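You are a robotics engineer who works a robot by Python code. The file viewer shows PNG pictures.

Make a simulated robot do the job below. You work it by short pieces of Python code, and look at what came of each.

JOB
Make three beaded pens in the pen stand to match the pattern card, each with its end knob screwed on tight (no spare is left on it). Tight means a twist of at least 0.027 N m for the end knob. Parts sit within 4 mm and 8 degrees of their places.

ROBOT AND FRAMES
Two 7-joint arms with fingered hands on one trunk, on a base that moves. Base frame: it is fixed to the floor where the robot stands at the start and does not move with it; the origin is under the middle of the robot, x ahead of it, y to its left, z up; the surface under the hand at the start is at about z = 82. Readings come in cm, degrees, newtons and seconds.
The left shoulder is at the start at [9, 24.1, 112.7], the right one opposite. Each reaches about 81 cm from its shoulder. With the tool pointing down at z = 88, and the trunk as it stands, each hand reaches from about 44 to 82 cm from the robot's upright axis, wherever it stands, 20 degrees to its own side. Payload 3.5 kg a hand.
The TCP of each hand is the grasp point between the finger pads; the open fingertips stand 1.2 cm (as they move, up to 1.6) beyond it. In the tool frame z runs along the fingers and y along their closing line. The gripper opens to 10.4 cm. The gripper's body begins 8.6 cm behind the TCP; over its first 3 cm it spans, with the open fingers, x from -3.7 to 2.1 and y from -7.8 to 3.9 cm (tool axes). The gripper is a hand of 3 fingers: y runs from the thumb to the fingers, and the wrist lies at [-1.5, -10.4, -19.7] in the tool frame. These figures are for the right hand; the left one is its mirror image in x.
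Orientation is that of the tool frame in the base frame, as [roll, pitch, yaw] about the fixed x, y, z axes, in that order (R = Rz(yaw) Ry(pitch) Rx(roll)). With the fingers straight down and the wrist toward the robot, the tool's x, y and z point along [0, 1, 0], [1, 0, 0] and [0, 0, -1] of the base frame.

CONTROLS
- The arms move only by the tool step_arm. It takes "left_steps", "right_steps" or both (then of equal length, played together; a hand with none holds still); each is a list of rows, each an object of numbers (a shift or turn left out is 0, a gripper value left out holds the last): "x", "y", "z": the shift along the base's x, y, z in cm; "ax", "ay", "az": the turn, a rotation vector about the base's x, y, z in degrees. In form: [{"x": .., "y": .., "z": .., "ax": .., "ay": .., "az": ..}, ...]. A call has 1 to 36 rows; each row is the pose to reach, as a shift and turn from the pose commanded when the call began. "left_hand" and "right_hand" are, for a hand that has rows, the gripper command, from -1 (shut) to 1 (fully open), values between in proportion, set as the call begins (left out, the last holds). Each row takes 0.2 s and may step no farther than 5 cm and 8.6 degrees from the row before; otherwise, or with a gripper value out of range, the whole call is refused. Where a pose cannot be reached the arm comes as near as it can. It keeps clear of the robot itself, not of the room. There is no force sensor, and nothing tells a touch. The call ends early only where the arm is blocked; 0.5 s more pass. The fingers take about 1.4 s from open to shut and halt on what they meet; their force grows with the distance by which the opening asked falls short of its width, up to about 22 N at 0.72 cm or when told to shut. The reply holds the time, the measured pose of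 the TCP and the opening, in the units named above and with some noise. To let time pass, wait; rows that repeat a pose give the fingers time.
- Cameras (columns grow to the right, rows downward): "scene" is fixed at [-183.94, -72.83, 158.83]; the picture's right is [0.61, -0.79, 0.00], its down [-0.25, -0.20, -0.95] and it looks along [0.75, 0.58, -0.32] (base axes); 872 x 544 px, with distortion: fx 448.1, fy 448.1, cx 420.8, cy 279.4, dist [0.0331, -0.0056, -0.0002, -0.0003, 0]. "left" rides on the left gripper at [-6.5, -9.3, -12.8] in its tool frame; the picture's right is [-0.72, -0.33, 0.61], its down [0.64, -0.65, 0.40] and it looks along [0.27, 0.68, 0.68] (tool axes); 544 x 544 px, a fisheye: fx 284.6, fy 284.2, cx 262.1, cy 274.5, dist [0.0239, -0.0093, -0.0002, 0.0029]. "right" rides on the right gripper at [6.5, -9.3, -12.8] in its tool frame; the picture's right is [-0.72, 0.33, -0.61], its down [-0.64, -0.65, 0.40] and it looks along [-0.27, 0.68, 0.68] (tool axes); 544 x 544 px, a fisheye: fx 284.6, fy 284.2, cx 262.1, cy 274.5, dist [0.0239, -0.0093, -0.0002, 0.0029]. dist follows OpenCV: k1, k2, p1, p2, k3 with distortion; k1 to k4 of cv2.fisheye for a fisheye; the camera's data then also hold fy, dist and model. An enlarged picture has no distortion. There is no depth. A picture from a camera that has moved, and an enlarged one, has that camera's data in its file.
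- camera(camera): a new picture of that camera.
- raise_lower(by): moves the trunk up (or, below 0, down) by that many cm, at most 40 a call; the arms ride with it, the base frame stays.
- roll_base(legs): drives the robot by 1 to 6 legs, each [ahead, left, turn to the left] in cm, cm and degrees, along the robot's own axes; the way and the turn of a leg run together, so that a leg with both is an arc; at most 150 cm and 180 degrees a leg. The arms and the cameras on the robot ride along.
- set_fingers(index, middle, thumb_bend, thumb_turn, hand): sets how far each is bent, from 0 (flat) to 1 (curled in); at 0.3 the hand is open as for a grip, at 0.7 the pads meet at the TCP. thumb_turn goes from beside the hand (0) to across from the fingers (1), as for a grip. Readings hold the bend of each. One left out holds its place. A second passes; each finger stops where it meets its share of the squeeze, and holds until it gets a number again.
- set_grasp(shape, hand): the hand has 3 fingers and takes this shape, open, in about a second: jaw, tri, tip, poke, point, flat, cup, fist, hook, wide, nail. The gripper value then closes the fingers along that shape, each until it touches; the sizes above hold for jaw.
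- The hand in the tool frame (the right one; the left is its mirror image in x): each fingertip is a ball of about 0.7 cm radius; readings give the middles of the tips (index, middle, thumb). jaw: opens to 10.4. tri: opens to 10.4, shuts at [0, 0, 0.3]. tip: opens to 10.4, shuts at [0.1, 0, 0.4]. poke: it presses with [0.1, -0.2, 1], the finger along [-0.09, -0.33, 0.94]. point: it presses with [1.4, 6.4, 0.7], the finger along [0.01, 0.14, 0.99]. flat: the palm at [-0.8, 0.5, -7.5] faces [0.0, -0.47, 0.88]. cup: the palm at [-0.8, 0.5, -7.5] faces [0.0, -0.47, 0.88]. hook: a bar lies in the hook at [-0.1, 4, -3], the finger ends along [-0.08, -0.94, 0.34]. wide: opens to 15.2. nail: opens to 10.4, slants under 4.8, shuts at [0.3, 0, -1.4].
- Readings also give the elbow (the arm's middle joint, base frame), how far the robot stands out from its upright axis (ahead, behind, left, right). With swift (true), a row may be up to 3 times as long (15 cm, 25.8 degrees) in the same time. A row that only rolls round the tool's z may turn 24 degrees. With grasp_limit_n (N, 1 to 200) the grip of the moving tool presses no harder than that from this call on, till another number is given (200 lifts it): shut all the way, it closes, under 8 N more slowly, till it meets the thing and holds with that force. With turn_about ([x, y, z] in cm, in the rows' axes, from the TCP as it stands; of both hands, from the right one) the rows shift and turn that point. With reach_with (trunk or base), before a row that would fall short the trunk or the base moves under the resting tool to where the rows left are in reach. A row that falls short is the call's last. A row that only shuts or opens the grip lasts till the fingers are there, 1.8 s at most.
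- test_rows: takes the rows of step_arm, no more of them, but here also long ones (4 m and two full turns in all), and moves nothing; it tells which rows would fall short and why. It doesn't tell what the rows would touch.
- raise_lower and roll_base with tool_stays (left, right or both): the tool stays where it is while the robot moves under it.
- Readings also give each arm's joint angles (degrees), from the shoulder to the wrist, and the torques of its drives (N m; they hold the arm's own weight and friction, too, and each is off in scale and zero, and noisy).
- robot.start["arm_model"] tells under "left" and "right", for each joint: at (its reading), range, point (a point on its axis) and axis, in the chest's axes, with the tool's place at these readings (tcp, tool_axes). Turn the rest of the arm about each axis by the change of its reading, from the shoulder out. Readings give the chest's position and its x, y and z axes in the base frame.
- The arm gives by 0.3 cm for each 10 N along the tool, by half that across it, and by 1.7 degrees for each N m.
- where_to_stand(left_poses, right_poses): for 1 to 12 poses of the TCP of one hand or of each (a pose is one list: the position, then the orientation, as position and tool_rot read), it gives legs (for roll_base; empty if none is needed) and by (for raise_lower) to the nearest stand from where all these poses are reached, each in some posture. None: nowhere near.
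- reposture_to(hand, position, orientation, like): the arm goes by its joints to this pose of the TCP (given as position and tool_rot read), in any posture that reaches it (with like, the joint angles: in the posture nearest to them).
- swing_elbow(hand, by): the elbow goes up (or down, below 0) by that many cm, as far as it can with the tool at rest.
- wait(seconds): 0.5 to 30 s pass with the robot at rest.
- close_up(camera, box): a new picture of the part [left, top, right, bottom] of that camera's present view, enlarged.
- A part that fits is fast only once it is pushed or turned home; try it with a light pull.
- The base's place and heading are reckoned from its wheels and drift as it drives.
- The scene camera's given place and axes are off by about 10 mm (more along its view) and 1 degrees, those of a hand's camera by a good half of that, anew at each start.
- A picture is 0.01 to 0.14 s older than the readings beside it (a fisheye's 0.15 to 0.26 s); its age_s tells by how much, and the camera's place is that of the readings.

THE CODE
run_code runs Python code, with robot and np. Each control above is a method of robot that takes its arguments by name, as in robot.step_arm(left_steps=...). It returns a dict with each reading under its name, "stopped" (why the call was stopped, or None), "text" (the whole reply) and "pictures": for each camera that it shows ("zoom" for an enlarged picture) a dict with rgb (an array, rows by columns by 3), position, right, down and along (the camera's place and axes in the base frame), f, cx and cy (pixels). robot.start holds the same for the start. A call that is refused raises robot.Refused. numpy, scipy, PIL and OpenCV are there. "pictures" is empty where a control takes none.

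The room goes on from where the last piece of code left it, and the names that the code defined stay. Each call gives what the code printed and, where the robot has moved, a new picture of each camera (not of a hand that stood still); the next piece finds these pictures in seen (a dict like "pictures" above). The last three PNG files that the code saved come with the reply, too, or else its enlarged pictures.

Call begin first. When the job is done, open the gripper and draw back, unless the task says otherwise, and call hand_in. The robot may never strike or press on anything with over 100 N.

Request:
begin()

```text
The code runs in /workdir/runs/start0.
clock: 0.0
left_position: [45.81, 19.4, 114.96]
left_tool_rot: [-180.0, -0.1, 90.0]
left_finger_gap: 10.38
left_shape: jaw
left_bend: [0.3, 0.3, 0.3, 0.97]
left_fingertips: [[-0.64, 5.85, 0.28], [1.0, 5.89, 0.46], [-0.02, -5.82, 0.2]]
left_joint angles: [109.5, 43.2, -51.3, 119.1, 79.5, -115.2, 66.5]
left_joint torques: [10.39, -0.1, 3.97, -1.55, -0.54, 0.33, 0.1]
left_elbow: [31.96, 42.89, 117.99]
right_position: [52.17, -23.63, 116.01]
right_tool_rot: [180.0, 0.0, 90.0]
right_finger_gap: 10.33
right_shape: jaw
right_bend: [0.3, 0.3, 0.3, 0.97]
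right_fingertips: [[0.6, 5.78, 0.27], [-1.12, 5.95, 0.41], [0.02, -5.82, 0.2]]
right_joint angles: [103.0, 41.1, -43.8, 104.6, 68.0, -115.2, 47.8]
right_joint torques: [9.87, -0.24, 5.65, 0.41, -0.46, 0.25, -0.01]
right_elbow: [32.84, -42.42, 115.37]
trunk travel left (down, up): [-22.5, 52.9]
robot x, y, heading: [-0.43, 0.09, 0.2]
stands out: [59.8, 24.0, 50.5, 50.1]
chest position: [7.09, -0.07, 113.12]
chest axes: [[0.9807, 0.0, -0.1953], [0.0, 1.0, 0.0], [0.1953, 0.0, 0.9807]]
at 0 s; pictures: scene, right, left
```

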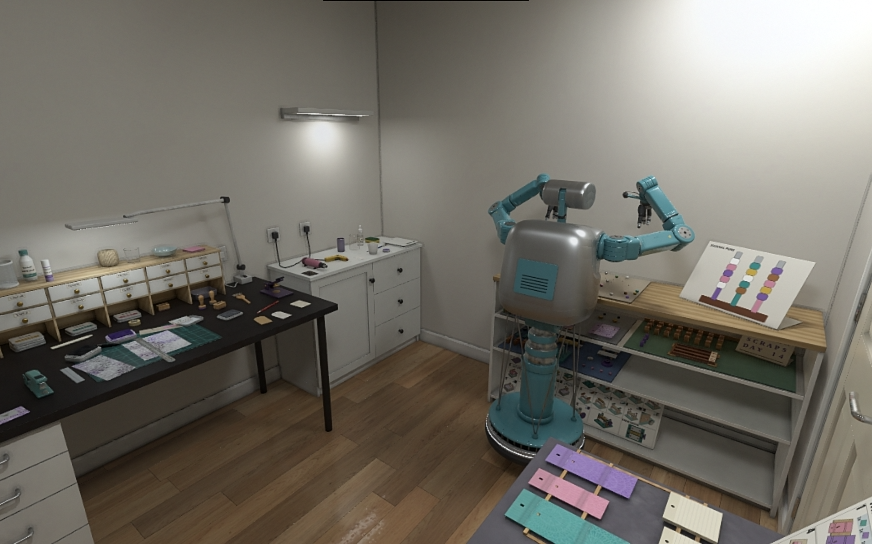

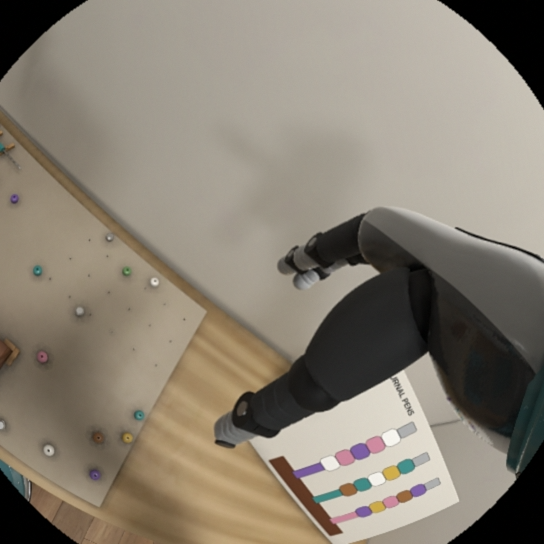

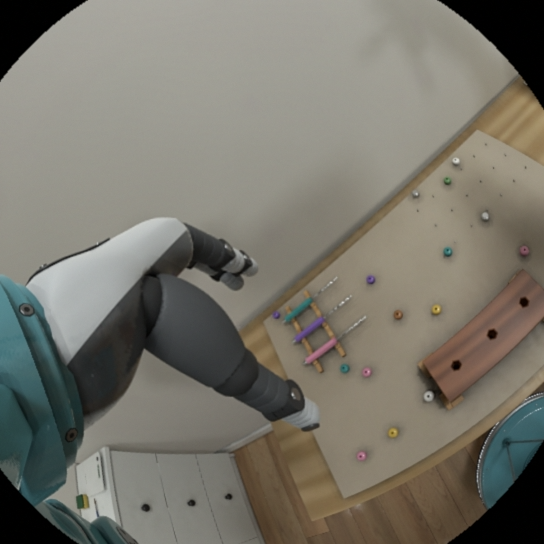

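```python
import cv2, time
from PIL import Image
print(robot.start.keys())
for k,v in robot.start['pictures'].items():
    print(k,{a:b for a,b in v.items() if a!='rgb'})
print(robot.start['arm_model'])
r=robot.close_up(camera='scene',box=[670,220,830,340])
r=robot.close_up(camera='right',box=[255,370,465,544])
r=robot.close_up(camera='left',box=[255,250,405,400])
print(r['text'])
print({a:b for a,b in r['pictures']['zoom'].items() if a!='rgb'}, r['pictures']['zoom']['rgb'].shape)
```

```text
dict_keys(['stopped', 'text', 'clock', 'left_position', 'left_tool_rot', 'left_finger_gap', 'left_shape', 'left_bend', 'left_fingertips', 'left_joint angles', 'left_joint torques', 'left_elbow', 'right_position', 'right_tool_rot', 'right_finger_gap', 'right_shape', 'right_bend', 'right_fingertips', 'right_joint angles', 'right_joint torques', 'right_elbow', 'trunk travel left (down, up)', 'robot x, y, heading', 'stands out', 'chest position', 'chest axes', 'pictures', 'arm_model'])
scene {'position': array([-183.94,  -72.83,  158.83]), 'right': array([ 0.6141, -0.7892,  0.    ]), 'down': array([-0.2523, -0.1963, -0.9475]), 'along': array([ 0.7478,  0.5819, -0.3196]), 'f': 448.1, 'cx': 420.8, 'cy': 279.4, 'fy': 448.1, 'dist': array([ 0.0331, -0.0056, -0.0002, -0.0003,  0.    ]), 'model': 'radial', 'age_s': 0.092}
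right {'position': array([ 42.9 , -17.24, 128.78]), 'right': array([ 0.327 , -0.7181,  0.6144]), 'down': array([-0.6524, -0.6419, -0.4031]), 'along': array([ 0.6837, -0.2689, -0.6784]), 'f': 284.6, 'cx': 262.1, 'cy': 274.5, 'fy': 284.2, 'dist': array([ 0.0239, -0.0093, -0.0002,  0.0029]), 'model': 'fisheye', 'age_s': 0.218}
left {'position': array([ 36.59,  12.97, 127.72]), 'right': array([-0.325 , -0.7205, -0.6125]), 'down': array([-0.6532,  0.6394, -0.4056]), 'along': array([ 0.6838,  0.2683, -0.6785]), 'f': 284.6, 'cx': 262.1, 'cy': 274.5, 'fy': 284.2, 'dist': array([ 0.0239, -0.0093, -0.0002,  0.0029]), 'model': 'fisheye', 'age_s': 0.215}
{'left': {'at': [109.52, 43.23, -51.28, 119.11, 79.54, -115.17, 66.48], 'range': [[-66.0, 170.0], [-23.0, 147.0], [-147.0, 147.0], [2.0, 144.0], [-164.0, 164.0], [-115.0, 115.0], [-172.0, 172.0]], 'point': [[2.0, 17.35, 0.0], [2.0, 24.05, 0.0], [8.21, 30.25, 2.2], [23.56, 43.07, 9.55], [25.01, 36.6, 16.16], [23.56, 20.89, 26.62], [27.66, 20.89, 22.96]], 'axis': [[0.0, -1.0, 0.0], [-0.3341, 0.0, 0.9425], [-0.6868, -0.6849, -0.2434], [0.6644, -0.4558, -0.5923], [0.0767, 0.8299, -0.5526], [-0.6104, -0.3991, -0.6842], [-0.7461, -0.0001, 0.6658]], 'slides': [False, False, False, False, False, False, False], 'tcp': [37.65, 19.39, 9.31], 'tool_axes': [[-0.0001, 1.0, 0.0001], [0.9808, 0.0001, 0.1952], [0.1952, 0.0001, -0.9808]]}, 'right': {'at': [102.97, 41.06, -43.84, 104.6, 67.98, -115.16, 47.8], 'range': [[-66.0, 170.0], [-23.0, 147.0], [-147.0, 147.0], [2.0, 144.0], [-164.0, 164.0], [-115.0, 115.0], [-172.0, 172.0]], 'point': [[2.0, -17.35, 0.0], [2.0, -24.05, 0.0], [8.65, -30.0, 1.53], [24.97, -42.36, 7.42], [27.99, -37.83, 15.03], [29.64, -25.13, 28.97], [33.75, -25.13, 25.31]], 'axis': [[0.0, -1.0, 0.0], [0.2245, 0.0, -0.9745], [0.7347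, -0.6569, 0.1693], [-0.6172, -0.5439, 0.5686], [0.0871, 0.6709, 0.7364], [0.4935, -0.6712, 0.5531], [0.7462, 0.0, -0.6658]], 'slides': [False, False, False, False, False, False, False], 'tcp': [43.74, -23.63, 11.67], 'tool_axes': [[-0.0005, 1.0, -0.0006], [0.9808, 0.0006, 0.1953], [0.1953, -0.0005, -0.9808]]}}
3.12 times; it has an f, cx and cy of its own
{'position': array([ 36.59,  12.97, 127.72]), 'right': array([-0.325 , -0.7205, -0.6125]), 'down': array([-0.6532,  0.6394, -0.4056]), 'along': array([ 0.6838,  0.2683, -0.6785]), 'f': 887.8, 'cx': 23.4, 'cy': 84.4, 'age_s': 0.215} (544, 544, 3)
at 0 s; pictures: 002_zoom.png, 003_zoom.png, 004_zoom.png
```

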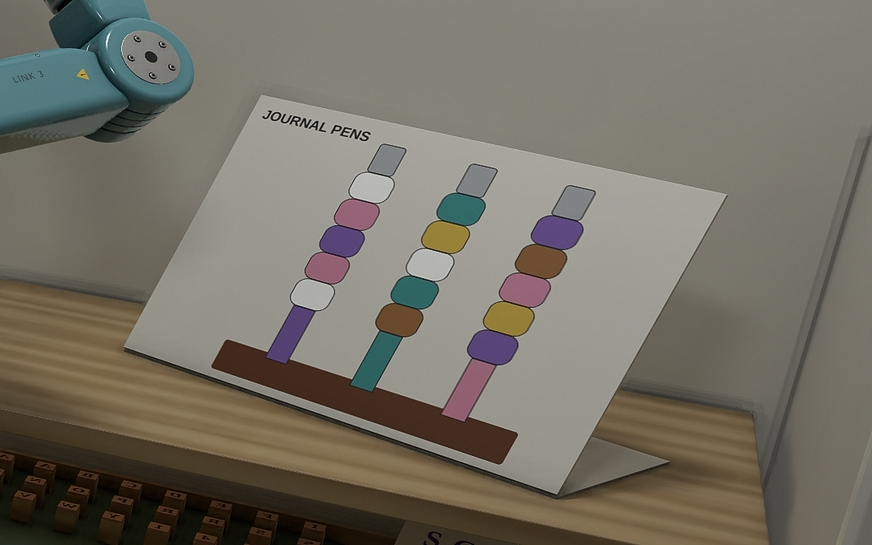

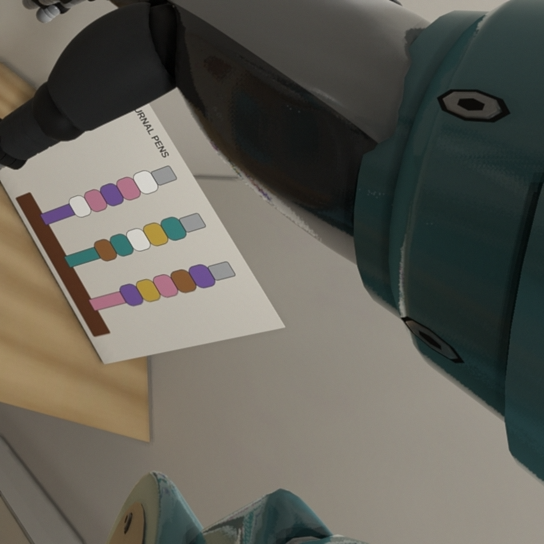

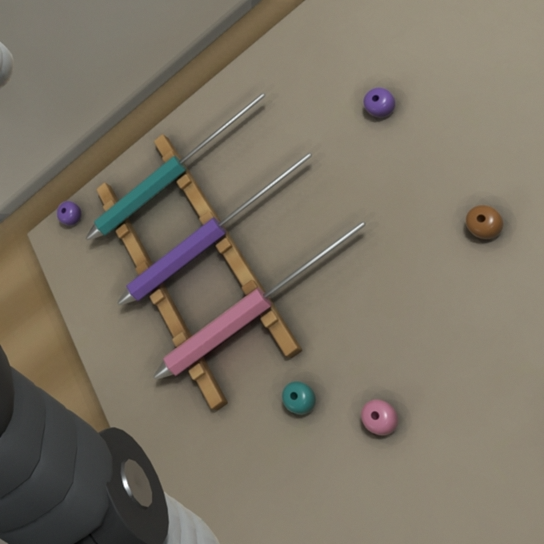

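```python
r=robot.close_up(camera='left',box=[400,250,544,420])
r=robot.close_up(camera='left',box=[400,120,544,270])
r=robot.close_up(camera='right',box=[0,330,170,510])
```

```text
at 0 s; pictures: 005_zoom.png, 006_zoom.png, 007_zoom.png
```

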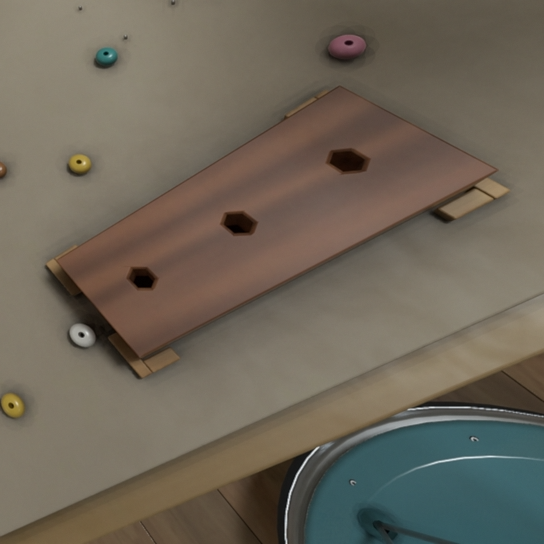

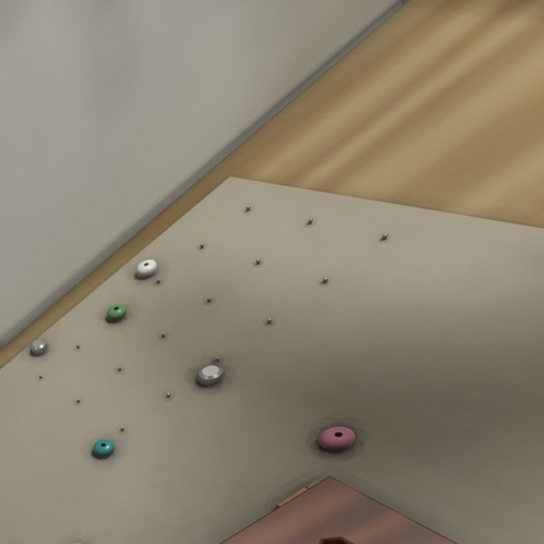

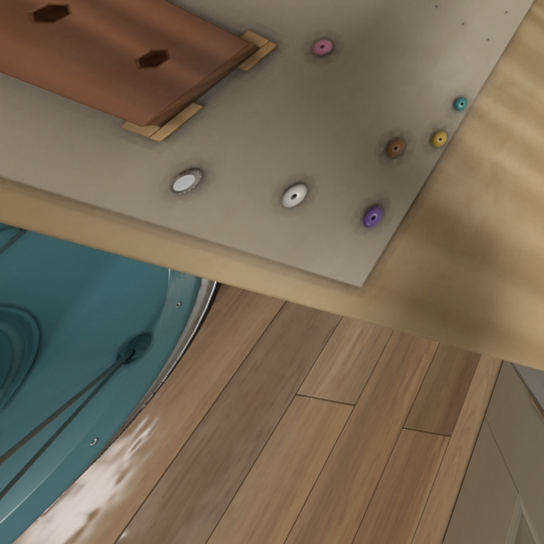

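```python
from scipy.spatial.transform import Rotation as Rot
from scipy.optimize import least_squares
import pickle, os
np.set_printoptions(precision=2,suppress=True,linewidth=160)
def camR(p): return np.array([p['right'],p['down'],p['along']])
def project(p,P):
    P=np.asarray(P,float); sh=P.shape[:-1]
    Q=(P.reshape(-1,3)-p['position'])@camR(p).T
    m=p.get('model',None); fy=p.get('fy',p['f'])
    if m=='fisheye':
        r=np.hypot(Q[:,0],Q[:,1])+1e-12; th=np.arctan2(r,Q[:,2]); k=p['dist']
        td=th*(1+k[0]*th**2+k[1]*th**4+k[2]*th**6+k[3]*th**8)
        x=Q[:,0]/r*td; y=Q[:,1]/r*td
    else:
        x=Q[:,0]/Q[:,2]; y=Q[:,1]/Q[:,2]
        if m=='radial':
            k=p['dist']; r2=x*x+y*y; d=1+k[0]*r2+k[1]*r2*r2+k[4]*r2**3
            x,y=x*d+2*k[2]*x*y+k[3]*(r2+2*x*x), y*d+k[2]*(r2+2*y*y)+2*k[3]*x*y
    return np.stack([x*p['f']+p['cx'],y*fy+p['cy']],-1).reshape(sh+(2,))
def ray(p,uv):
    u,v=uv; m=p.get('model',None); fy=p.get('fy',p['f'])
    x=(u-p['cx'])/p['f']; y=(v-p['cy'])/fy
    if m=='fisheye':
        td=np.hypot(x,y)+1e-12; th=td; k=p['dist']
        for _ in range(20): th=td/(1+k[0]*th**2+k[1]*th**4+k[2]*th**6+k[3]*th**8)
        d=np.array([x/td*np.sin(th),y/td*np.sin(th),np.cos(th)])
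    elif m=='radial':
        K=np.array([[p['f'],0,p['cx']],[0,fy,p['cy']],[0,0,1]])
        q=cv2.undistortPoints(np.array([[[u,v]]],float),K,p['dist'])[0,0]; d=np.array([q[0],q[1],1])
    else: d=np.array([x,y,1.])
    d=camR(p).T@d
    return d/np.linalg.norm(d)
def onz(p,uv,z):
    d=ray(p,uv); return p['position']+d*(z-p['position'][2])/d[2]
def tri(obs):
    A=np.zeros((3,3));b=np.zeros(3)
    for p,uv in obs:
        d=ray(p,uv);M=np.eye(3)-np.outer(d,d);A+=M;b+=M@p['position']
    X=np.linalg.solve(A,b)
    return X,[np.linalg.norm(np.cross(X-p['position'],ray(p,uv))) for p,uv in obs]
def ortho(p,z,xr=(25,75),yr=(-35,45),s=12,grid=True):
    xs=xr[1]-np.arange(int((xr[1]-xr[0])*s))/s; ys=yr[1]-np.arange(int((yr[1]-yr[0])*s))/s
    X,Y=np.meshgrid(xs,ys,indexing='ij'); uv=project(p,np.stack([X,Y,np.full_like(X,z)],-1)).astype(np.float32)
    im=cv2.remap(p['rgb'],uv[...,0],uv[...,1],cv2.INTER_CUBIC)
    if grid:
        st=5 if s<30 else 1
        for x in range(int(np.ceil(xr[0]/st))*st,int(xr[1])+1,st):
            r=int(round((xr[1]-x)*s)); cv2.line(im,(0,r),(8,r),(255,255,0),1); cv2.putText(im,str(x),(10,r+4),0,0.4,(255,255,0),1)
        for y in range(int(np.ceil(yr[0]/st))*st,int(yr[1])+1,st):
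            c=int(round((yr[1]-y)*s)); cv2.line(im,(c,0),(c,8),(255,255,0),1); cv2.putText(im,str(y),(c-8,20),0,0.4,(255,255,0),1)
    return im
def save(im,n): Image.fromarray(np.ascontiguousarray(im)).save(n+'.png')
S=robot.start['pictures']
save(ortho(S['left'],82),'a');save(ortho(S['right'],82),'b')
```

```text
at 0 s; pictures: a.png, b.png
```

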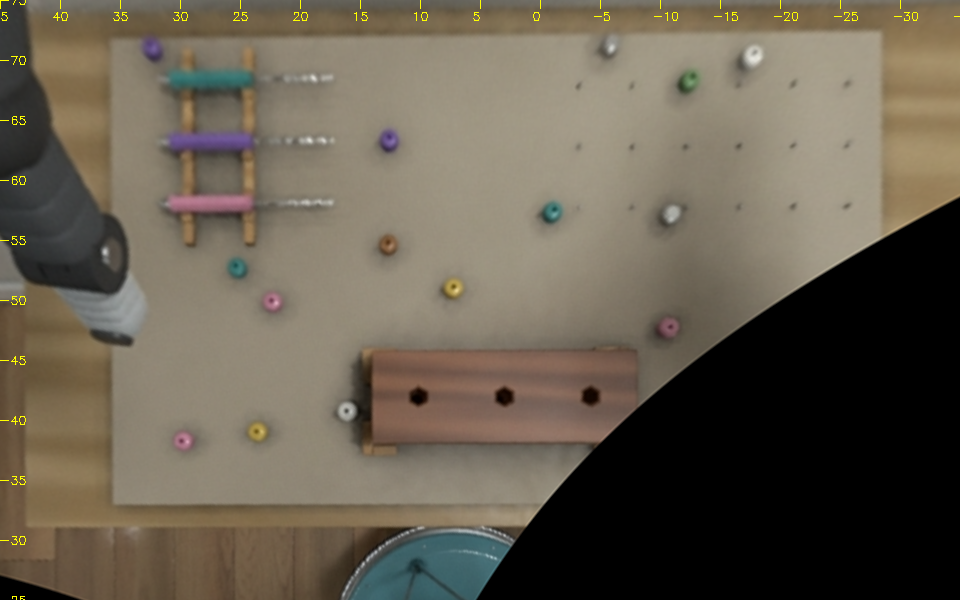

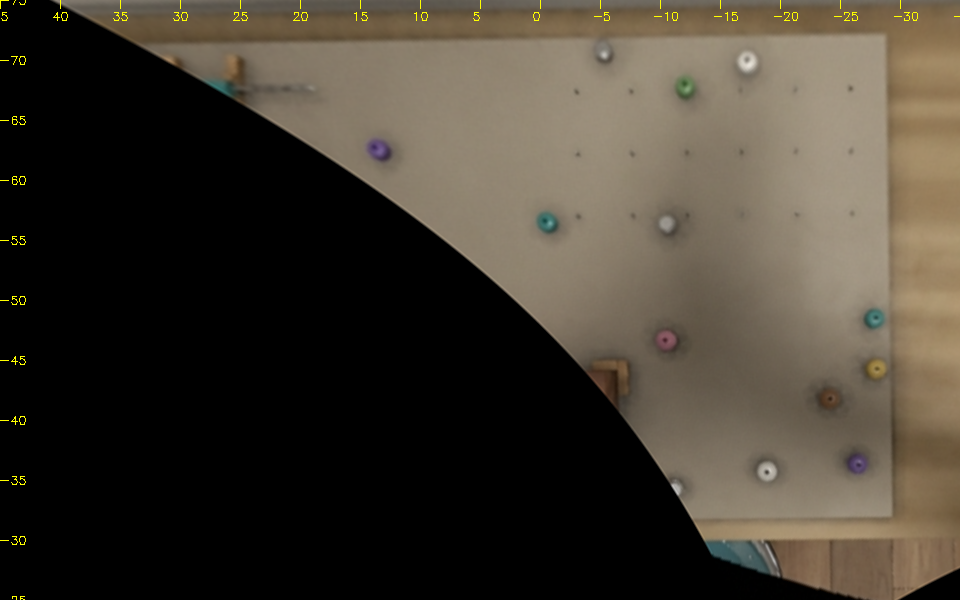

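```python
AM=robot.start['arm_model']
def Rrpy(r): return Rot.from_euler('xyz',r,degrees=True).as_matrix()
def rpy(R): return Rot.from_matrix(R).as_euler('xyz',degrees=True)
def Rv(v): return Rot.from_rotvec(np.asarray(v,float),degrees=True).as_matrix()
def rv(R): return Rot.from_matrix(R).as_rotvec(degrees=True)
R0=np.array([[0,1,0],[1,0,0],[0,0,-1.]]).T
def Rz(a): return Rv([0,0,a])
def Rx(a): return Rv([a,0,0])
def Ry(a): return Rv([0,a,0])
def fk(h,q,chest):
    m=AM[h]; R=np.eye(3); t=np.zeros(3); pts=[]; ax=[]
    for i in range(7):
        a=np.array(m['axis'][i]); a=a/np.linalg.norm(a); p=np.array(m['point'][i])
        pts.append(R@p+t); ax.append(R@a)
        Ri=Rv(a*(q[i]-m['at'][i])); t=R@(p-Ri@p)+t; R=R@Ri
    cp,cA=chest; C=np.array(cA).T
    return C@(R@np.array(m['tcp'])+t)+cp, C@R@np.array(m['tool_axes']).T, np.array(pts)@C.T+cp, np.array(ax)@C.T
def chest(r): return (np.array(r['chest position']),np.array(r['chest axes']))
st=robot.start
for h in ('left','right'):
    P,R,pts,ax=fk(h,st[h+'_joint angles'],chest(st)); print(P,rpy(R),st[h+'_position']); print(pts)
print(robot.test_rows(left_steps=[{'x':-5,'y':-15,'z':-17}])['text'])
print(robot.test_rows(right_steps=[{'x':-17,'y':5,'z':-33}])['text'])
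print(robot.where_to_stand(left_poses=[[41,3,98,180,0,90],[71,32,83,180,0,90],[38,30,83,180,0,90]],right_poses=[[41,3,98,180,0,90],[71,-6,83,180,0,90],[34,-11,83,180,0,90]]))
```

```text
[ 45.84  19.32 114.88] [-179.98   -0.03   90.04] [45.81, 19.4, 114.96]
[[  9.05  17.28 112.73]
 [  9.05  23.98 112.73]
 [ 15.57  30.18 113.67]
 [ 32.07  42.99 117.88]
 [ 34.79  36.51 124.07]
 [ 35.41  20.8  134.61]
 [ 38.71  20.81 130.22]]
[ 52.25 -23.74 116.06] [179.99   0.02  89.99] [52.17, -23.63, 116.01]
[[  9.05 -17.42 112.73]
 [  9.05 -24.12 112.73]
 [ 15.87 -30.07 112.93]
 [ 33.01 -42.45 115.53]
 [ 37.46 -37.92 122.41]
 [ 41.79 -25.23 135.77]
 [ 45.11 -25.24 131.38]]
every row is in reach
left fingertips at the last pose, as now bent (base frame): [[46.6, 3.8, 97.6], [46.7, 5.5, 97.5], [34.9, 4.4, 97.7]]
right hand would fall short: row 1 (row 1: joint 4 at its end (1 is at the shoulder); short by 16.5 cm and 0.0 degrees; the last pose is in reach with the trunk moved by 10.0 cm; with reach_with the robot looks for a place from which the rows are in reach)
right fingertips at the last pose, as now bent (base frame): [[41.0, -18.0, 82.7], [41.1, -19.7, 82.6], [29.3, -18.6, 82.8]]
{'stopped': None, 'text': 'legs: None\nby: None', 'legs': None, 'by': None, 'pictures': {}}
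at 0 s; pictures: scene
```

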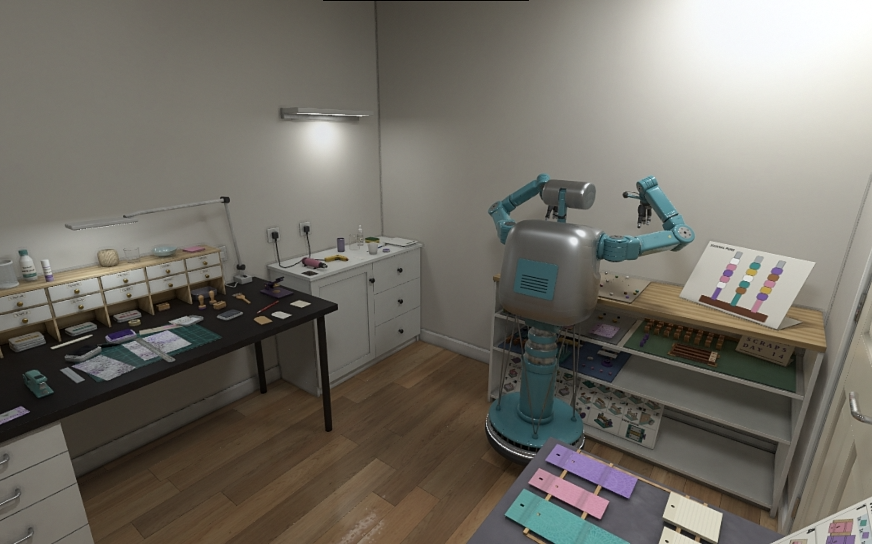

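```python
r=robot.raise_lower(by=15); print(r['text'])
```

```text
clock: 2.4
left_position: [45.86, 19.29, 129.87]
left_tool_rot: [-179.8, 0.2, 89.9]
left_finger_gap: 10.38
left_shape: jaw
left_bend: [0.3, 0.3, 0.3, 0.97]
left_fingertips: [[-0.64, 5.85, 0.28], [1.0, 5.89, 0.46], [-0.02, -5.82, 0.2]]
left_joint angles: [97.8, 38.7, -48.5, 110.9, 70.9, -115.3, 58.3]
left_joint torques: [11.7, -0.17, 4.42, -0.9, -0.42, 0.31, 0.1]
left_elbow: [29.43, 41.26, 131.23]
right_position: [52.16, -23.63, 130.99]
right_tool_rot: [179.6, 0.0, 90.1]
right_finger_gap: 10.33
right_shape: jaw
right_bend: [0.3, 0.3, 0.3, 0.97]
right_fingertips: [[0.6, 5.78, 0.27], [-1.12, 5.95, 0.41], [0.02, -5.82, 0.2]]
right_joint angles: [92.3, 34.3, -39.1, 95.2, 57.6, -115.0, 38.9]
right_joint torques: [10.98, 0.02, 5.09, 1.19, -0.26, 0.25, 0.03]
right_elbow: [30.84, -39.39, 129.19]
trunk travel left (down, up): [-37.5, 37.9]
robot x, y, heading: [-0.42, 0.09, 0.2]
stands out: [59.8, 24.0, 48.7, 47.3]
chest position: [2.68, 0.02, 128.17]
chest axes: [[0.9971, 0.0, -0.0756], [0.0, 1.0, 0.0], [0.0756, 0.0, 0.9971]]
at 2 s; pictures: scene, right, left
```

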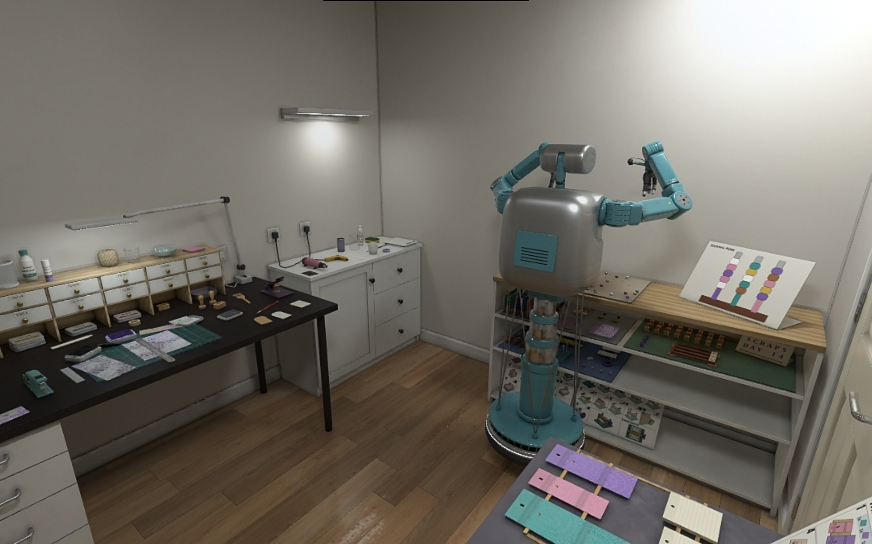

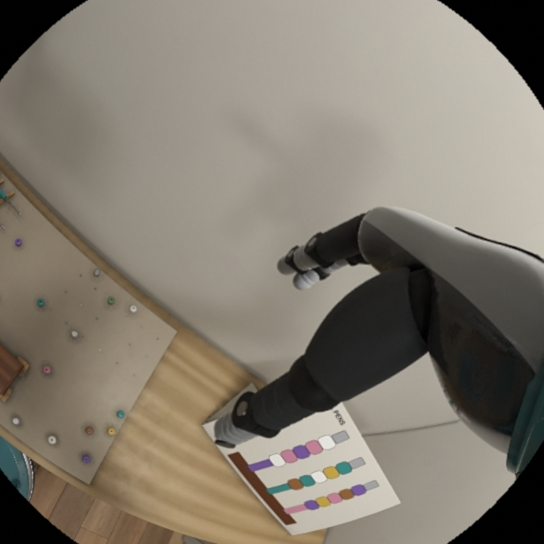

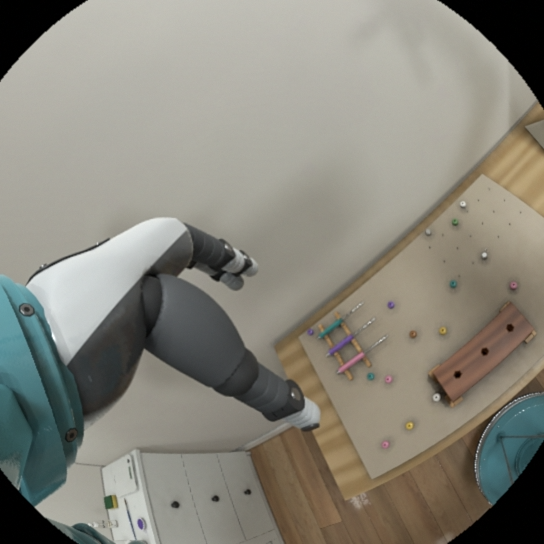

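```python
last=r
def _rod(a,th):
    K=np.array([[0,-a[2],a[1]],[a[2],0,-a[0]],[-a[1],a[0],0]]); return np.eye(3)+np.sin(th)*K+(1-np.cos(th))*K@K
_A={h:np.array([np.array(a)/np.linalg.norm(a) for a in AM[h]['axis']]) for h in AM}
_P={h:np.array(AM[h]['point']) for h in AM}
def fk(h,q,chest):
    m=AM[h]; R=np.eye(3); t=np.zeros(3); pts=[]; ax=[]
    for i in range(7):
        a=_A[h][i]; p=_P[h][i]
        pts.append(R@p+t); ax.append(R@a)
        Ri=_rod(a,np.radians(q[i]-m['at'][i])); t=R@(p-Ri@p)+t; R=R@Ri
    cp,cA=chest; C=np.array(cA).T
    return C@(R@np.array(m['tcp'])+t)+cp, C@R@np.array(m['tool_axes']).T, np.array(pts)@C.T+cp, np.array(ax)@C.T
def ik(h,P,R,ch,q0,margin=3,it=60):
    rg=np.array(AM[h]['range']); lo=rg[:,0]+margin; hi=rg[:,1]-margin; q=np.clip(np.array(q0,float),lo,hi)
    for k in range(it):
        p,Rc,pts,ax=fk(h,q,ch); e=np.r_[P-p,20*cv2.Rodrigues(R@Rc.T)[0].ravel()]
        if np.linalg.norm(e)<0.02: break
        J=np.r_[np.cross(ax,p-pts).T,20*ax.T]; act=np.ones(7,bool)
        for _ in range(3):
            Ja=J*act; dq=np.degrees(Ja.T@np.linalg.solve(Ja@Ja.T+1.0*np.eye(6),e))
            bad=((q<=lo+1e-6)&(dq<0))|((q>=hi-1e-6)&(dq>0))
            if not (bad&act).any(): break
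            act&=~bad
        dq*=min(1,15/(np.abs(dq).max()+1e-9)); q=np.clip(q+dq,lo,hi)
    return q,np.linalg.norm(e)
def yawrange(h,P,ch,q0):
    ok=[]
    q00,e=ik(h,P,R0,ch,q0)
    for s in (1,-1):
        q=q00.copy()
        for a in range(0,181,10):
            q,e=ik(h,P,Rz(s*a)@R0,ch,q,it=25)
            if e<0.1: ok.append(s*a)
    return (min(ok),max(ok),len(set(ok))) if ok else None
ch=chest(last)
t=time.time()
for dx in (0,-8):
  c=(ch[0]+[dx,0,0],ch[1])
  for h,Ps in (('left',[[41,10,98],[41,3,98],[41,-4,98],[71,32,83],[38,30,83],[41,16,83],[63,13,83]]),('right',[[41,10,98],[41,3,98],[41,-4,98],[71,-6,83],[70,-17,83],[34,-11,83],[36,-26,83]])):
    for P in Ps: print(dx,h,P,yawrange(h,np.array(P,float),c,last[h+'_joint angles']))
print(time.time()-t)
```

```text
0 left [41, 10, 98] (-180, 80, 27)
0 left [41, 3, 98] (-180, 80, 27)
0 left [41, -4, 98] (-180, 80, 27)
0 left [71, 32, 83] None
0 left [38, 30, 83] (-180, 110, 30)
0 left [41, 16, 83] (-180, 100, 29)
0 left [63, 13, 83] (-40, 40, 9)
0 right [41, 10, 98] (-40, 160, 21)
0 right [41, 3, 98] (-80, 180, 27)
0 right [41, -4, 98] (-80, 180, 27)
0 right [71, -6, 83] None
0 right [70, -17, 83] None
0 right [34, -11, 83] (-80, 180, 27)
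0 right [36, -26, 83] (-120, 180, 31)
-8 left [41, 10, 98] (-180, 120, 31)
-8 left [41, 3, 98] (-150, 110, 27)
-8 left [41, -4, 98] (-130, 70, 21)
-8 left [71, 32, 83] None
-8 left [38, 30, 83] (-170, 180, 33)
-8 left [41, 16, 83] (-130, 120, 26)
-8 left [63, 13, 83] None
-8 right [41, 10, 98] (-30, 120, 16)
-8 right [41, 3, 98] (-70, 140, 22)
-8 right [41, -4, 98] (-120, 160, 29)
-8 right [71, -6, 83] None
-8 right [70, -17, 83] None
-8 right [34, -11, 83] (-90, 180, 28)
-8 right [36, -26, 83] (-180, 180, 37)
6.439466238021851
at 2 s; pictures: none, as the robot has not moved
```

```python
L=[]
for i in range(6):
    r=robot.camera(camera='left'); L.append(np.r_[r['pictures']['left']['position'],r['pictures']['left']['along']*57.3])
print(r.keys()); print(r['text']); print(np.array(L))
L=[]
for i in range(6):
    r=robot.wait(seconds=0.5); L.append(np.r_[r['left_position'],r['left_tool_rot'],r['left_finger_gap'],r['clock']])
    p=robot.camera(camera='left')['pictures']['left']; print(p['position'],p['along']*57.3)
print(np.array(L)); print(r['left_joint angles'],r['left_joint torques'])
```

```text
dict_keys(['stopped', 'text', 'taken', 'pictures'])
taken
[[ 36.61  12.98 142.72  39.12  15.3  -38.96]
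 [ 36.61  12.98 142.72  39.12  15.3  -38.96]
 [ 36.61  12.98 142.72  39.12  15.3  -38.96]
 [ 36.61  12.98 142.72  39.12  15.3  -38.96]
 [ 36.61  12.98 142.72  39.12  15.3  -38.96]
 [ 36.61  12.98 142.72  39.12  15.3  -38.96]]
[ 36.56  12.97 142.75] [ 39.18  15.29 -38.92]
[ 36.57  12.98 142.73] [ 39.17  15.29 -38.92]
[ 36.57  12.98 142.74] [ 39.16  15.3  -38.92]
[ 36.57  12.98 142.74] [ 39.17  15.3  -38.92]
[ 36.57  12.98 142.75] [ 39.17  15.29 -38.92]
[ 36.57  12.98 142.75] [ 39.17  15.29 -38.92]
[[  45.82   19.28  129.9  -179.9     0.2    89.9    10.38    3.  ]
 [  45.83   19.28  129.89 -179.9     0.2    89.9    10.38    3.5 ]
 [  45.83   19.29  129.89 -179.9     0.2    89.9    10.38    4.  ]
 [  45.83   19.29  129.9  -179.9     0.2    89.9    10.38    4.5 ]
 [  45.83   19.29  129.9  -179.9     0.2    89.9    10.38    5.  ]
 [  45.83   19.29  129.9  -179.9     0.2    89.9    10.38    5.5 ]]
[97.8, 38.7, -48.5, 110.9, 70.9, -115.3, 58.3] [11.42, 0.46, 4.39, -0.76, -0.48, 0.39, 0.07]
at 6 s; pictures: scene
```

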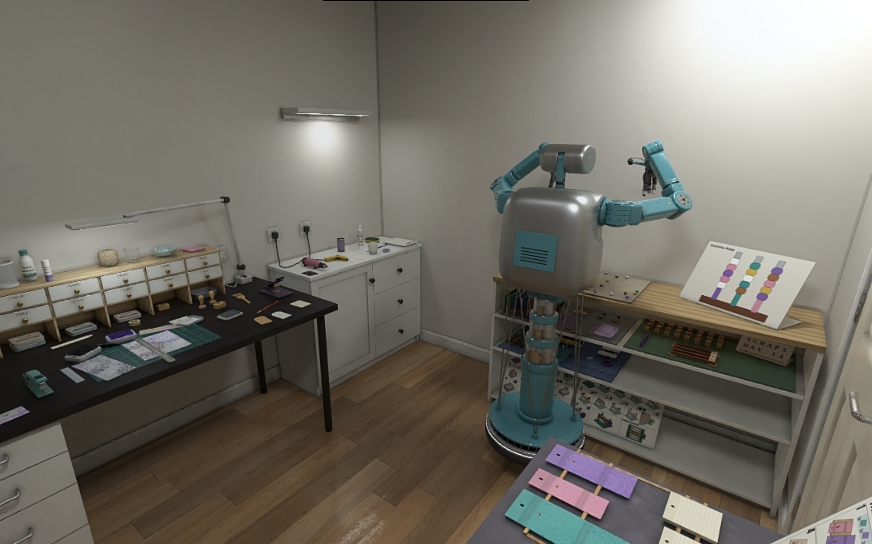

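```python
last=r
def upd(r):
    global last
    if 'left_position' in r: last=r
    if r.get('stopped'): print('STOPPED:',r['stopped'])
    return r
def pose(h,r=None):
    r=r or last
    return np.array(r[h+'_position'],float),Rrpy(r[h+'_tool_rot'])
def row(d,a=(0,0,0)): return dict(x=float(d[0]),y=float(d[1]),z=float(d[2]),ax=float(a[0]),ay=float(a[1]),az=float(a[2]))
def path(h,wps,v=3.0,w=6.0):
    P0,Rs=pose(h); Pp,Rp=P0,Rs; rows=[]
    for wp in wps:
        P,R=wp[0],wp[1]; vv=wp[2] if len(wp)>2 else v
        P=np.array(P,float); R=Rp if R is None else R
        a=rv(R@Rp.T); n=max(1,int(np.ceil(max(np.linalg.norm(P-Pp)/vv,np.linalg.norm(a)/w))))
        for i in range(1,n+1):
            rows.append((Pp+(P-Pp)*i/n,Rv(a*i/n)@Rp))
        Pp,Rp=P,R
    return P0,Rs,rows
def run(h,P0,Rs,rows,test=False,**kw):
    r=None
    for k in range(0,len(rows),36):
        ch_=rows[k:k+36]; rr=[row(P-P0,rv(R@Rs.T)) for P,R in ch_]
        if test: return robot.test_rows(**{h+'_steps':rr})['text']
        r=upd(robot.step_arm(**{h+'_steps':rr},**kw))
        if r['stopped']: break
        P0,Rs=ch_[-1]
    return r
def gop(h,wps,v=3.0,w=6.0,grip=None,**kw):
    if grip is not None: kw[h+'_hand']=grip
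    return run(h,*path(h,wps,v,w),**kw)
def go(h,P,R=None,v=3.0,w=6.0,**kw): return gop(h,[(P,R)],v,w,**kw)
def rel(h,d=(0,0,0),a=(0,0,0),n=1,grip=None,**kw):
    d=np.array(d,float);a=np.array(a,float)
    if grip is not None: kw[h+'_hand']=grip
    return upd(robot.step_arm(**{h+'_steps':[row(d*i/n,a*i/n) for i in range(1,n+1)]},**kw))
def show(h):
    print(h,last[h+'_position'],last[h+'_tool_rot'],'gap',last[h+'_finger_gap'],'q',last[h+'_joint angles'],'chest',last['chest position'],'t',last['clock'])
r=go('left',[45,18,104],R0); print(r['text']); 
r=go('right',[45,-18,104],R0); show('right')
```

```text
clock: 7.8
left_position: [44.84, 18.18, 103.91]
left_tool_rot: [179.9, -0.1, 89.9]
left_finger_gap: 10.38
left_shape: jaw
left_bend: [0.3, 0.3, 0.3, 0.97]
left_fingertips: [[-0.64, 5.85, 0.28], [1.0, 5.89, 0.46], [-0.02, -5.82, 0.2]]
left_joint angles: [74.3, 51.2, -75.8, 128.9, 43.4, -86.6, 74.5]
left_joint torques: [9.9, 2.02, 4.75, 0.99, -0.68, 0.37, 0.08]
left_elbow: [24.65, 45.77, 120.84]
right_position: [52.19, -23.69, 131.06]
right_tool_rot: [179.9, 0.2, 90.0]
right_finger_gap: 10.33
right_shape: jaw
right_bend: [0.3, 0.3, 0.3, 0.97]
right_fingertips: [[0.6, 5.78, 0.27], [-1.12, 5.95, 0.41], [0.02, -5.82, 0.2]]
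right_joint angles: [93.0, 34.0, -39.2, 94.6, 57.6, -115.4, 38.7]
right_joint torques: [11.32, 0.35, 5.66, 1.23, -0.33, 0.33, 0.07]
right_elbow: [31.07, -39.21, 129.18]
left joints allow a turn about the tool's z of: [230.0, -100.0]
trunk travel left (down, up): [-37.5, 37.9]
robot x, y, heading: [-0.43, 0.09, 0.2]
stands out: [59.8, 24.0, 52.5, 47.1]
chest position: [2.7, -0.11, 127.8]
chest axes: [[0.9971, 0.0, -0.0765], [0.0, 1.0, 0.0], [0.0765, 0.0, 0.9971]]
right [44.94, -17.85, 103.85] [180.0, 0.0, 90.0] gap 10.38 q [65.3, 48.5, -66.3, 128.3, 40.4, -90.6, 70.1] chest [2.65, -0.01, 128.27] t 10.3
at 10 s; pictures: scene, right, left
```

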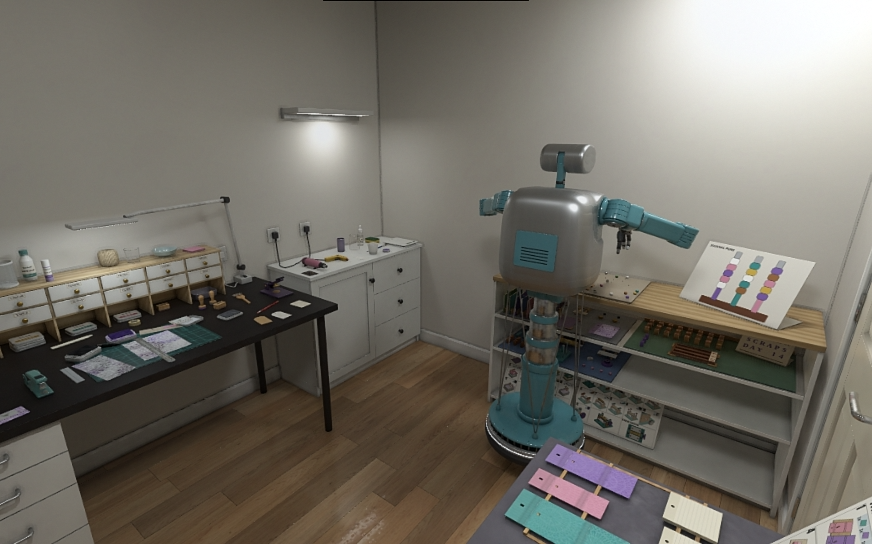

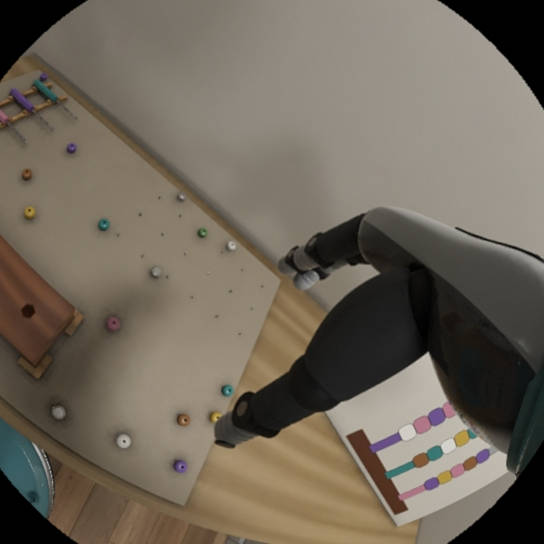

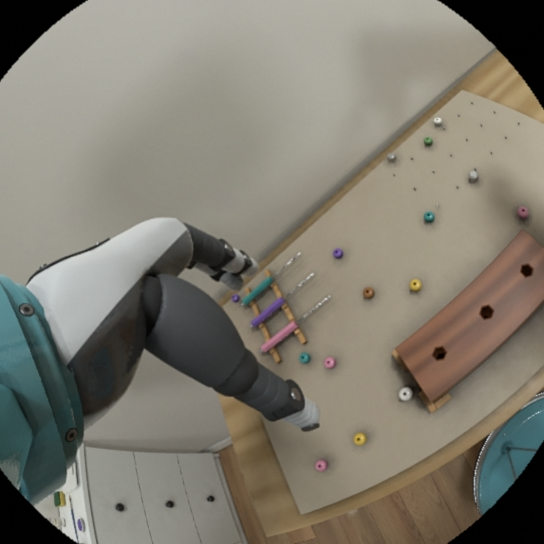

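```python
def cam(h): return robot.camera(camera=h)['pictures'][h]
def zoom(h,P,hs=45,p=None):
    p=p or cam(h); u,v=project(p,np.array(P,float))
    u=min(max(u,hs),544-hs); v=min(max(v,hs),544-hs)
    return robot.close_up(camera=h,box=[int(u-hs),int(v-hs),int(u+hs),int(v+hs)])['pictures']['zoom']
z1=zoom('left',[41,9,86],40); z2=zoom('right',[56.5,-10.8,82.7],30); z3=zoom('left',[62,25,83],50)
for z in (z1,z2,z3): print({a:b for a,b in z.items() if a!='rgb'})
```

```text
{'position': array([ 35.66,  11.72, 116.87]), 'right': array([-0.33, -0.72, -0.61]), 'down': array([-0.65,  0.64, -0.4 ]), 'along': array([ 0.68,  0.27, -0.68]), 'f': 1044.5, 'cx': -605.9, 'cy': -71.3, 'age_s': 0.21}
{'position': array([ 35.45, -11.42, 116.82]), 'right': array([ 0.33, -0.72,  0.61]), 'down': array([-0.65, -0.64, -0.4 ]), 'along': array([ 0.68, -0.27, -0.68]), 'f': 2029.4, 'cx': 1075.0, 'cy': 298.8, 'age_s': 0.213}
{'position': array([ 35.66,  11.72, 116.87]), 'right': array([-0.33, -0.72, -0.61]), 'down': array([-0.65,  0.64, -0.4 ]), 'along': array([ 0.68,  0.27, -0.68]), 'f': 1487.0, 'cx': 183.7, 'cy': 98.2, 'age_s': 0.21}
at 10 s; pictures: 037_zoom.png, 039_zoom.png, 041_zoom.png
```

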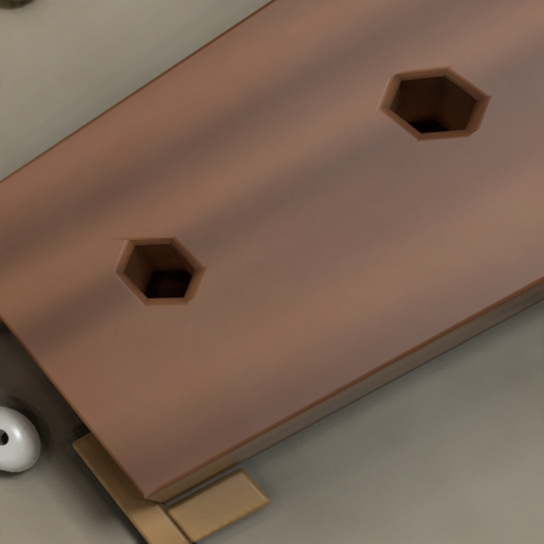

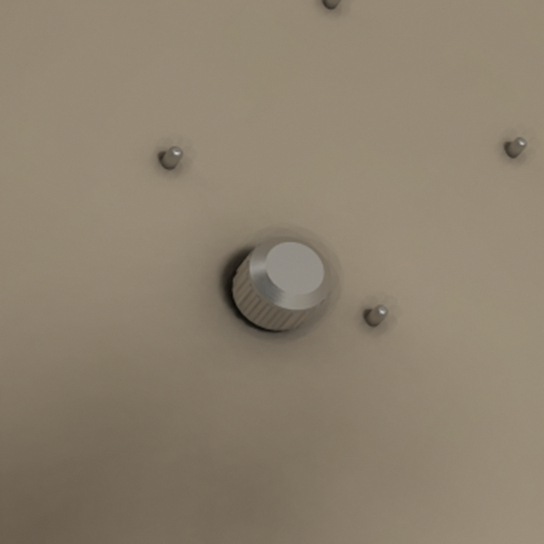

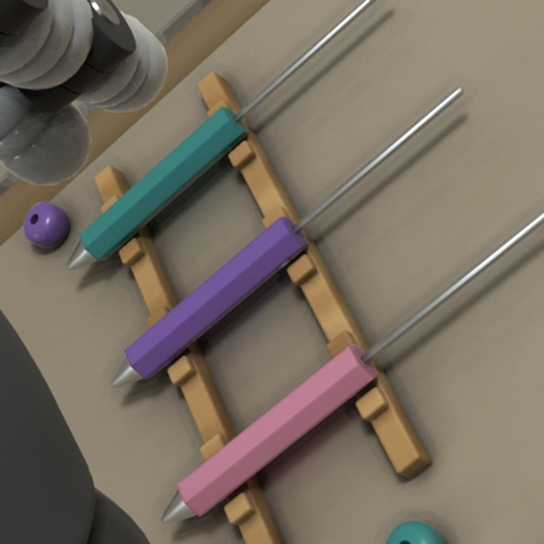

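```python
B={'pu1':[70.3,31.6],'pu2':[62.6,12.6],'pu3':[36.5,-26],'te1':[52.3,24.8],'te2':[56.5,-0.7],'te3':[48.5,-27.4],
   'pi1':[49.6,22],'pi2':[38.3,29.3],'pi3':[47,-10.4],'br1':[54.2,12.6],'br2':[42,-23.8],'ye1':[50.7,7.3],'ye2':[39,23.3],'ye3':[44.3,-27.6],
   'wh1':[40.7,16],'wh2':[69.5,-17.3],'wh3':[36,-18.7],'gr':[67.5,-12]}
B={k:np.array(v+[83.4]) for k,v in B.items()}
def patch(p,C,hw=2.0,s=40):
    n=int(2*hw*s); g=(np.arange(n)-(n-1)/2)/s
    X,Y=np.meshgrid(C[0]-g,C[1]-g,indexing='ij'); W=np.stack([X,Y,np.full_like(X,C[2])],-1)
    uv=project(p,W).astype(np.float32)
    return cv2.remap(p['rgb'],uv[...,0],uv[...,1],cv2.INTER_LINEAR),W
def findhole(p,C,sr=1.3,hr=0.2):
    s=40; im,W=patch(p,C,2.0,s); g=im.astype(np.float32).max(2); lg=np.log(g+8)
    n=g.shape[0]; yy,xx=np.mgrid[-20:21,-20:21]; rr=np.hypot(xx,yy)/s
    k_in=(rr<hr*0.85).astype(np.float32); k_in/=k_in.sum()
    fin=cv2.filter2D(lg,-1,k_in); ang=np.arctan2(yy,xx); outs=[]
    for j in range(6):
        k=((rr>hr*1.3)&(rr<hr*1.9)&(np.abs((ang-j*np.pi/3+np.pi)%(2*np.pi)-np.pi)<np.pi/6)).astype(np.float32); outs.append(cv2.filter2D(lg,-1,k/k.sum()))
    sc=np.min(outs,0)-fin
    I,J=np.mgrid[:n,:n]; sc[np.hypot(I-(n-1)/2,J-(n-1)/2)>sr*s]=-9
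    i,j=np.unravel_index(sc.argmax(),sc.shape); d=np.hypot(I-i,J-j)/s
    lo=np.median(g[d<hr*0.6]); hi=np.percentile(g[(d>hr*1.3)&(d<hr*1.7)],30)
    w=np.clip(((hi+lo)/2-g)/(0.3*(hi-lo)+1e-6)+0.5,0,1)*(d<hr*1.6)
    ci,cj=(w*I).sum()/w.sum(),(w*J).sum()/w.sum()
    X=np.array([C[0]-(ci-(n-1)/2)/s,C[1]-(cj-(n-1)/2)/s,C[2]]); rad=np.sqrt(w.sum()/np.pi)/s
    im=im.copy(); cv2.circle(im,(int(round(cj*16)),int(round(ci*16))),int(rad*s*16*1.5),(0,255,0),1,cv2.LINE_AA,4)
    return X,sc.max(),rad,im
def mosaic(ims,nc=6):
    h=max(i.shape[0] for i in ims); w=max(i.shape[1] for i in ims); nr=-(-len(ims)//nc); M=np.zeros((nr*h,min(nc,len(ims))*w,3),np.uint8)
    for k,i in enumerate(ims): M[k//nc*h:k//nc*h+i.shape[0],k%nc*w:k%nc*w+i.shape[1]]=i
    return M
def handmask(h):
    m=np.zeros((544,544),np.uint8)
    pl=np.array([[544,230],[370,190],[265,245],[270,300],[305,320],[200,410],[205,465],[260,465],[400,400],[440,420],[490,544],[544,544]])
    if h=='left': pl=pl*[-1,1]+[534,0]; pl[pl[:,0]<0,0]=0
    cv2.fillPoly(m,[pl.astype(np.int32)],1); return m
HM={h:handmask(h) for h in ('left','right')}
OBS=[]
def collect(h,sr=1.3,maxd=48,names=None):
    upd(robot.wait(seconds=0.5)); p=cam(h); ims=[]; P,R=pose(h)
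    for k,C in B.items():
        if names and k not in names: continue
        u,v=project(p,C); d=C-p['position']; D=np.linalg.norm(d)
        if not(30<u<514 and 30<v<514) or np.hypot(u-262,v-274)>250 or HM[h][int(v),int(u)] or D>maxd or -d[2]/D<0.62: continue
        z=zoom(h,C,max(22,int(285*2.3/D)),p); X,sc,rad,im=findhole(z,C,sr)
        cv2.putText(im,'%s %.1f %.2f'%(k,sc,rad),(2,12),0,0.45,(255,255,0),1); ims.append(im)
        if sc>0.45:
            dr=X-z['position']; dc=camR(z)@dr
            OBS.append(dict(h=h,k=k,pos=z['position'].copy(),Rc=camR(z),dc=dc/np.linalg.norm(dc),P=P,R=R,rad=rad,view=last['clock']))
    return ims
t=time.time(); ims=collect('left')+collect('right'); print(time.time()-t); save(mosaic(ims),'a')
```

```text
23.080196619033813
at 11 s; pictures: scene, a.png
```

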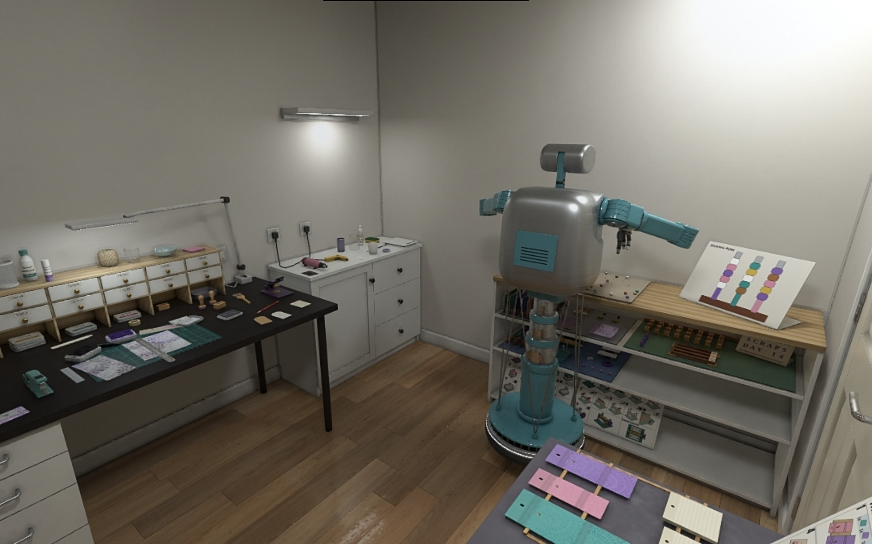

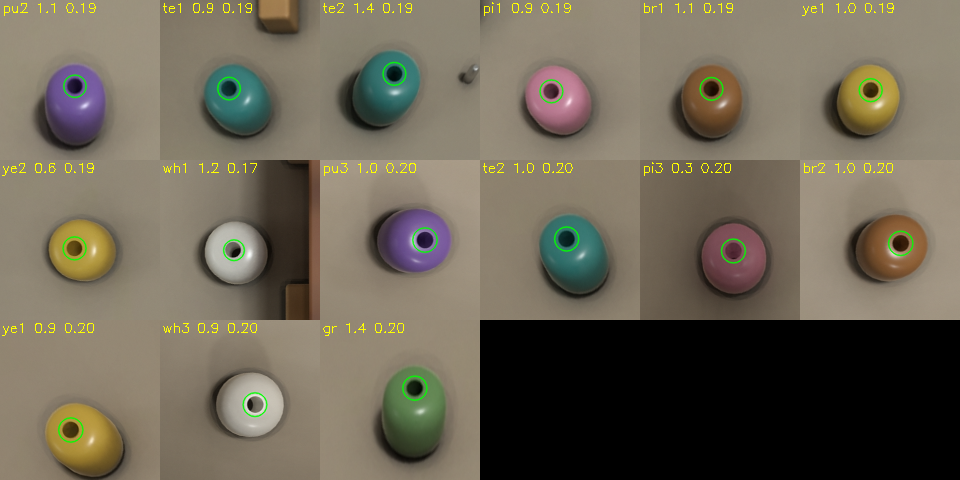

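```python
sc=S['scene']
print('card bottom',onz(sc,(680,297),82),onz(sc,(778,328),82))
print('card top right',tri([(sc,(814,262)),(S['right'],(458,502))]))
print('table rear edge',onz(S['right'],(206,297),82),onz(S['right'],(100,207),82),onz(S['left'],(520,75),82),onz(S['left'],(380,213),82))
ims=[]
for P,R in [([46,24,94],R0),([44,10,98],Rz(-45)@R0),([48,20,96],Rz(-90)@R0)]:
    go('left',P,R); show('left'); ims+=collect('left')
save(mosaic(ims,8),'a')
```

```text
card bottom [ 50.91 -46.5   82.  ] [ 35.57 -83.27  82.  ]
card top right (array([ 50.7 , -89.32, 107.98]), [np.float64(0.9512609738129079), np.float64(0.951260973812882)])
table rear edge [ 74.66 -27.17  82.  ] [74.23  0.66 82.  ] [ 74.99 -54.56  82.  ] [73.47  2.25 82.  ]
left [46.03, 24.02, 94.06] [-180.0, 0.0, 89.8] gap 10.38 q [60.6, 58.6, -79.0, 119.9, 31.2, -67.3, 70.2] chest [2.66, 0.01, 128.27] t 12.5
left [44.28, 9.55, 97.75] [-179.8, -0.4, 45.2] gap 10.38 q [71.8, 45.1, -83.8, 117.0, 52.2, -56.2, 32.6] chest [2.7, 0.15, 128.14] t 15.0
left [47.85, 20.09, 96.29] [179.4, 0.1, -0.2] gap 10.38 q [72.4, 48.3, -79.8, 84.7, 110.0, -62.7, -64.6] chest [2.53, -0.0, 128.11] t 17.5
at 18 s; pictures: scene, left, a.png
```

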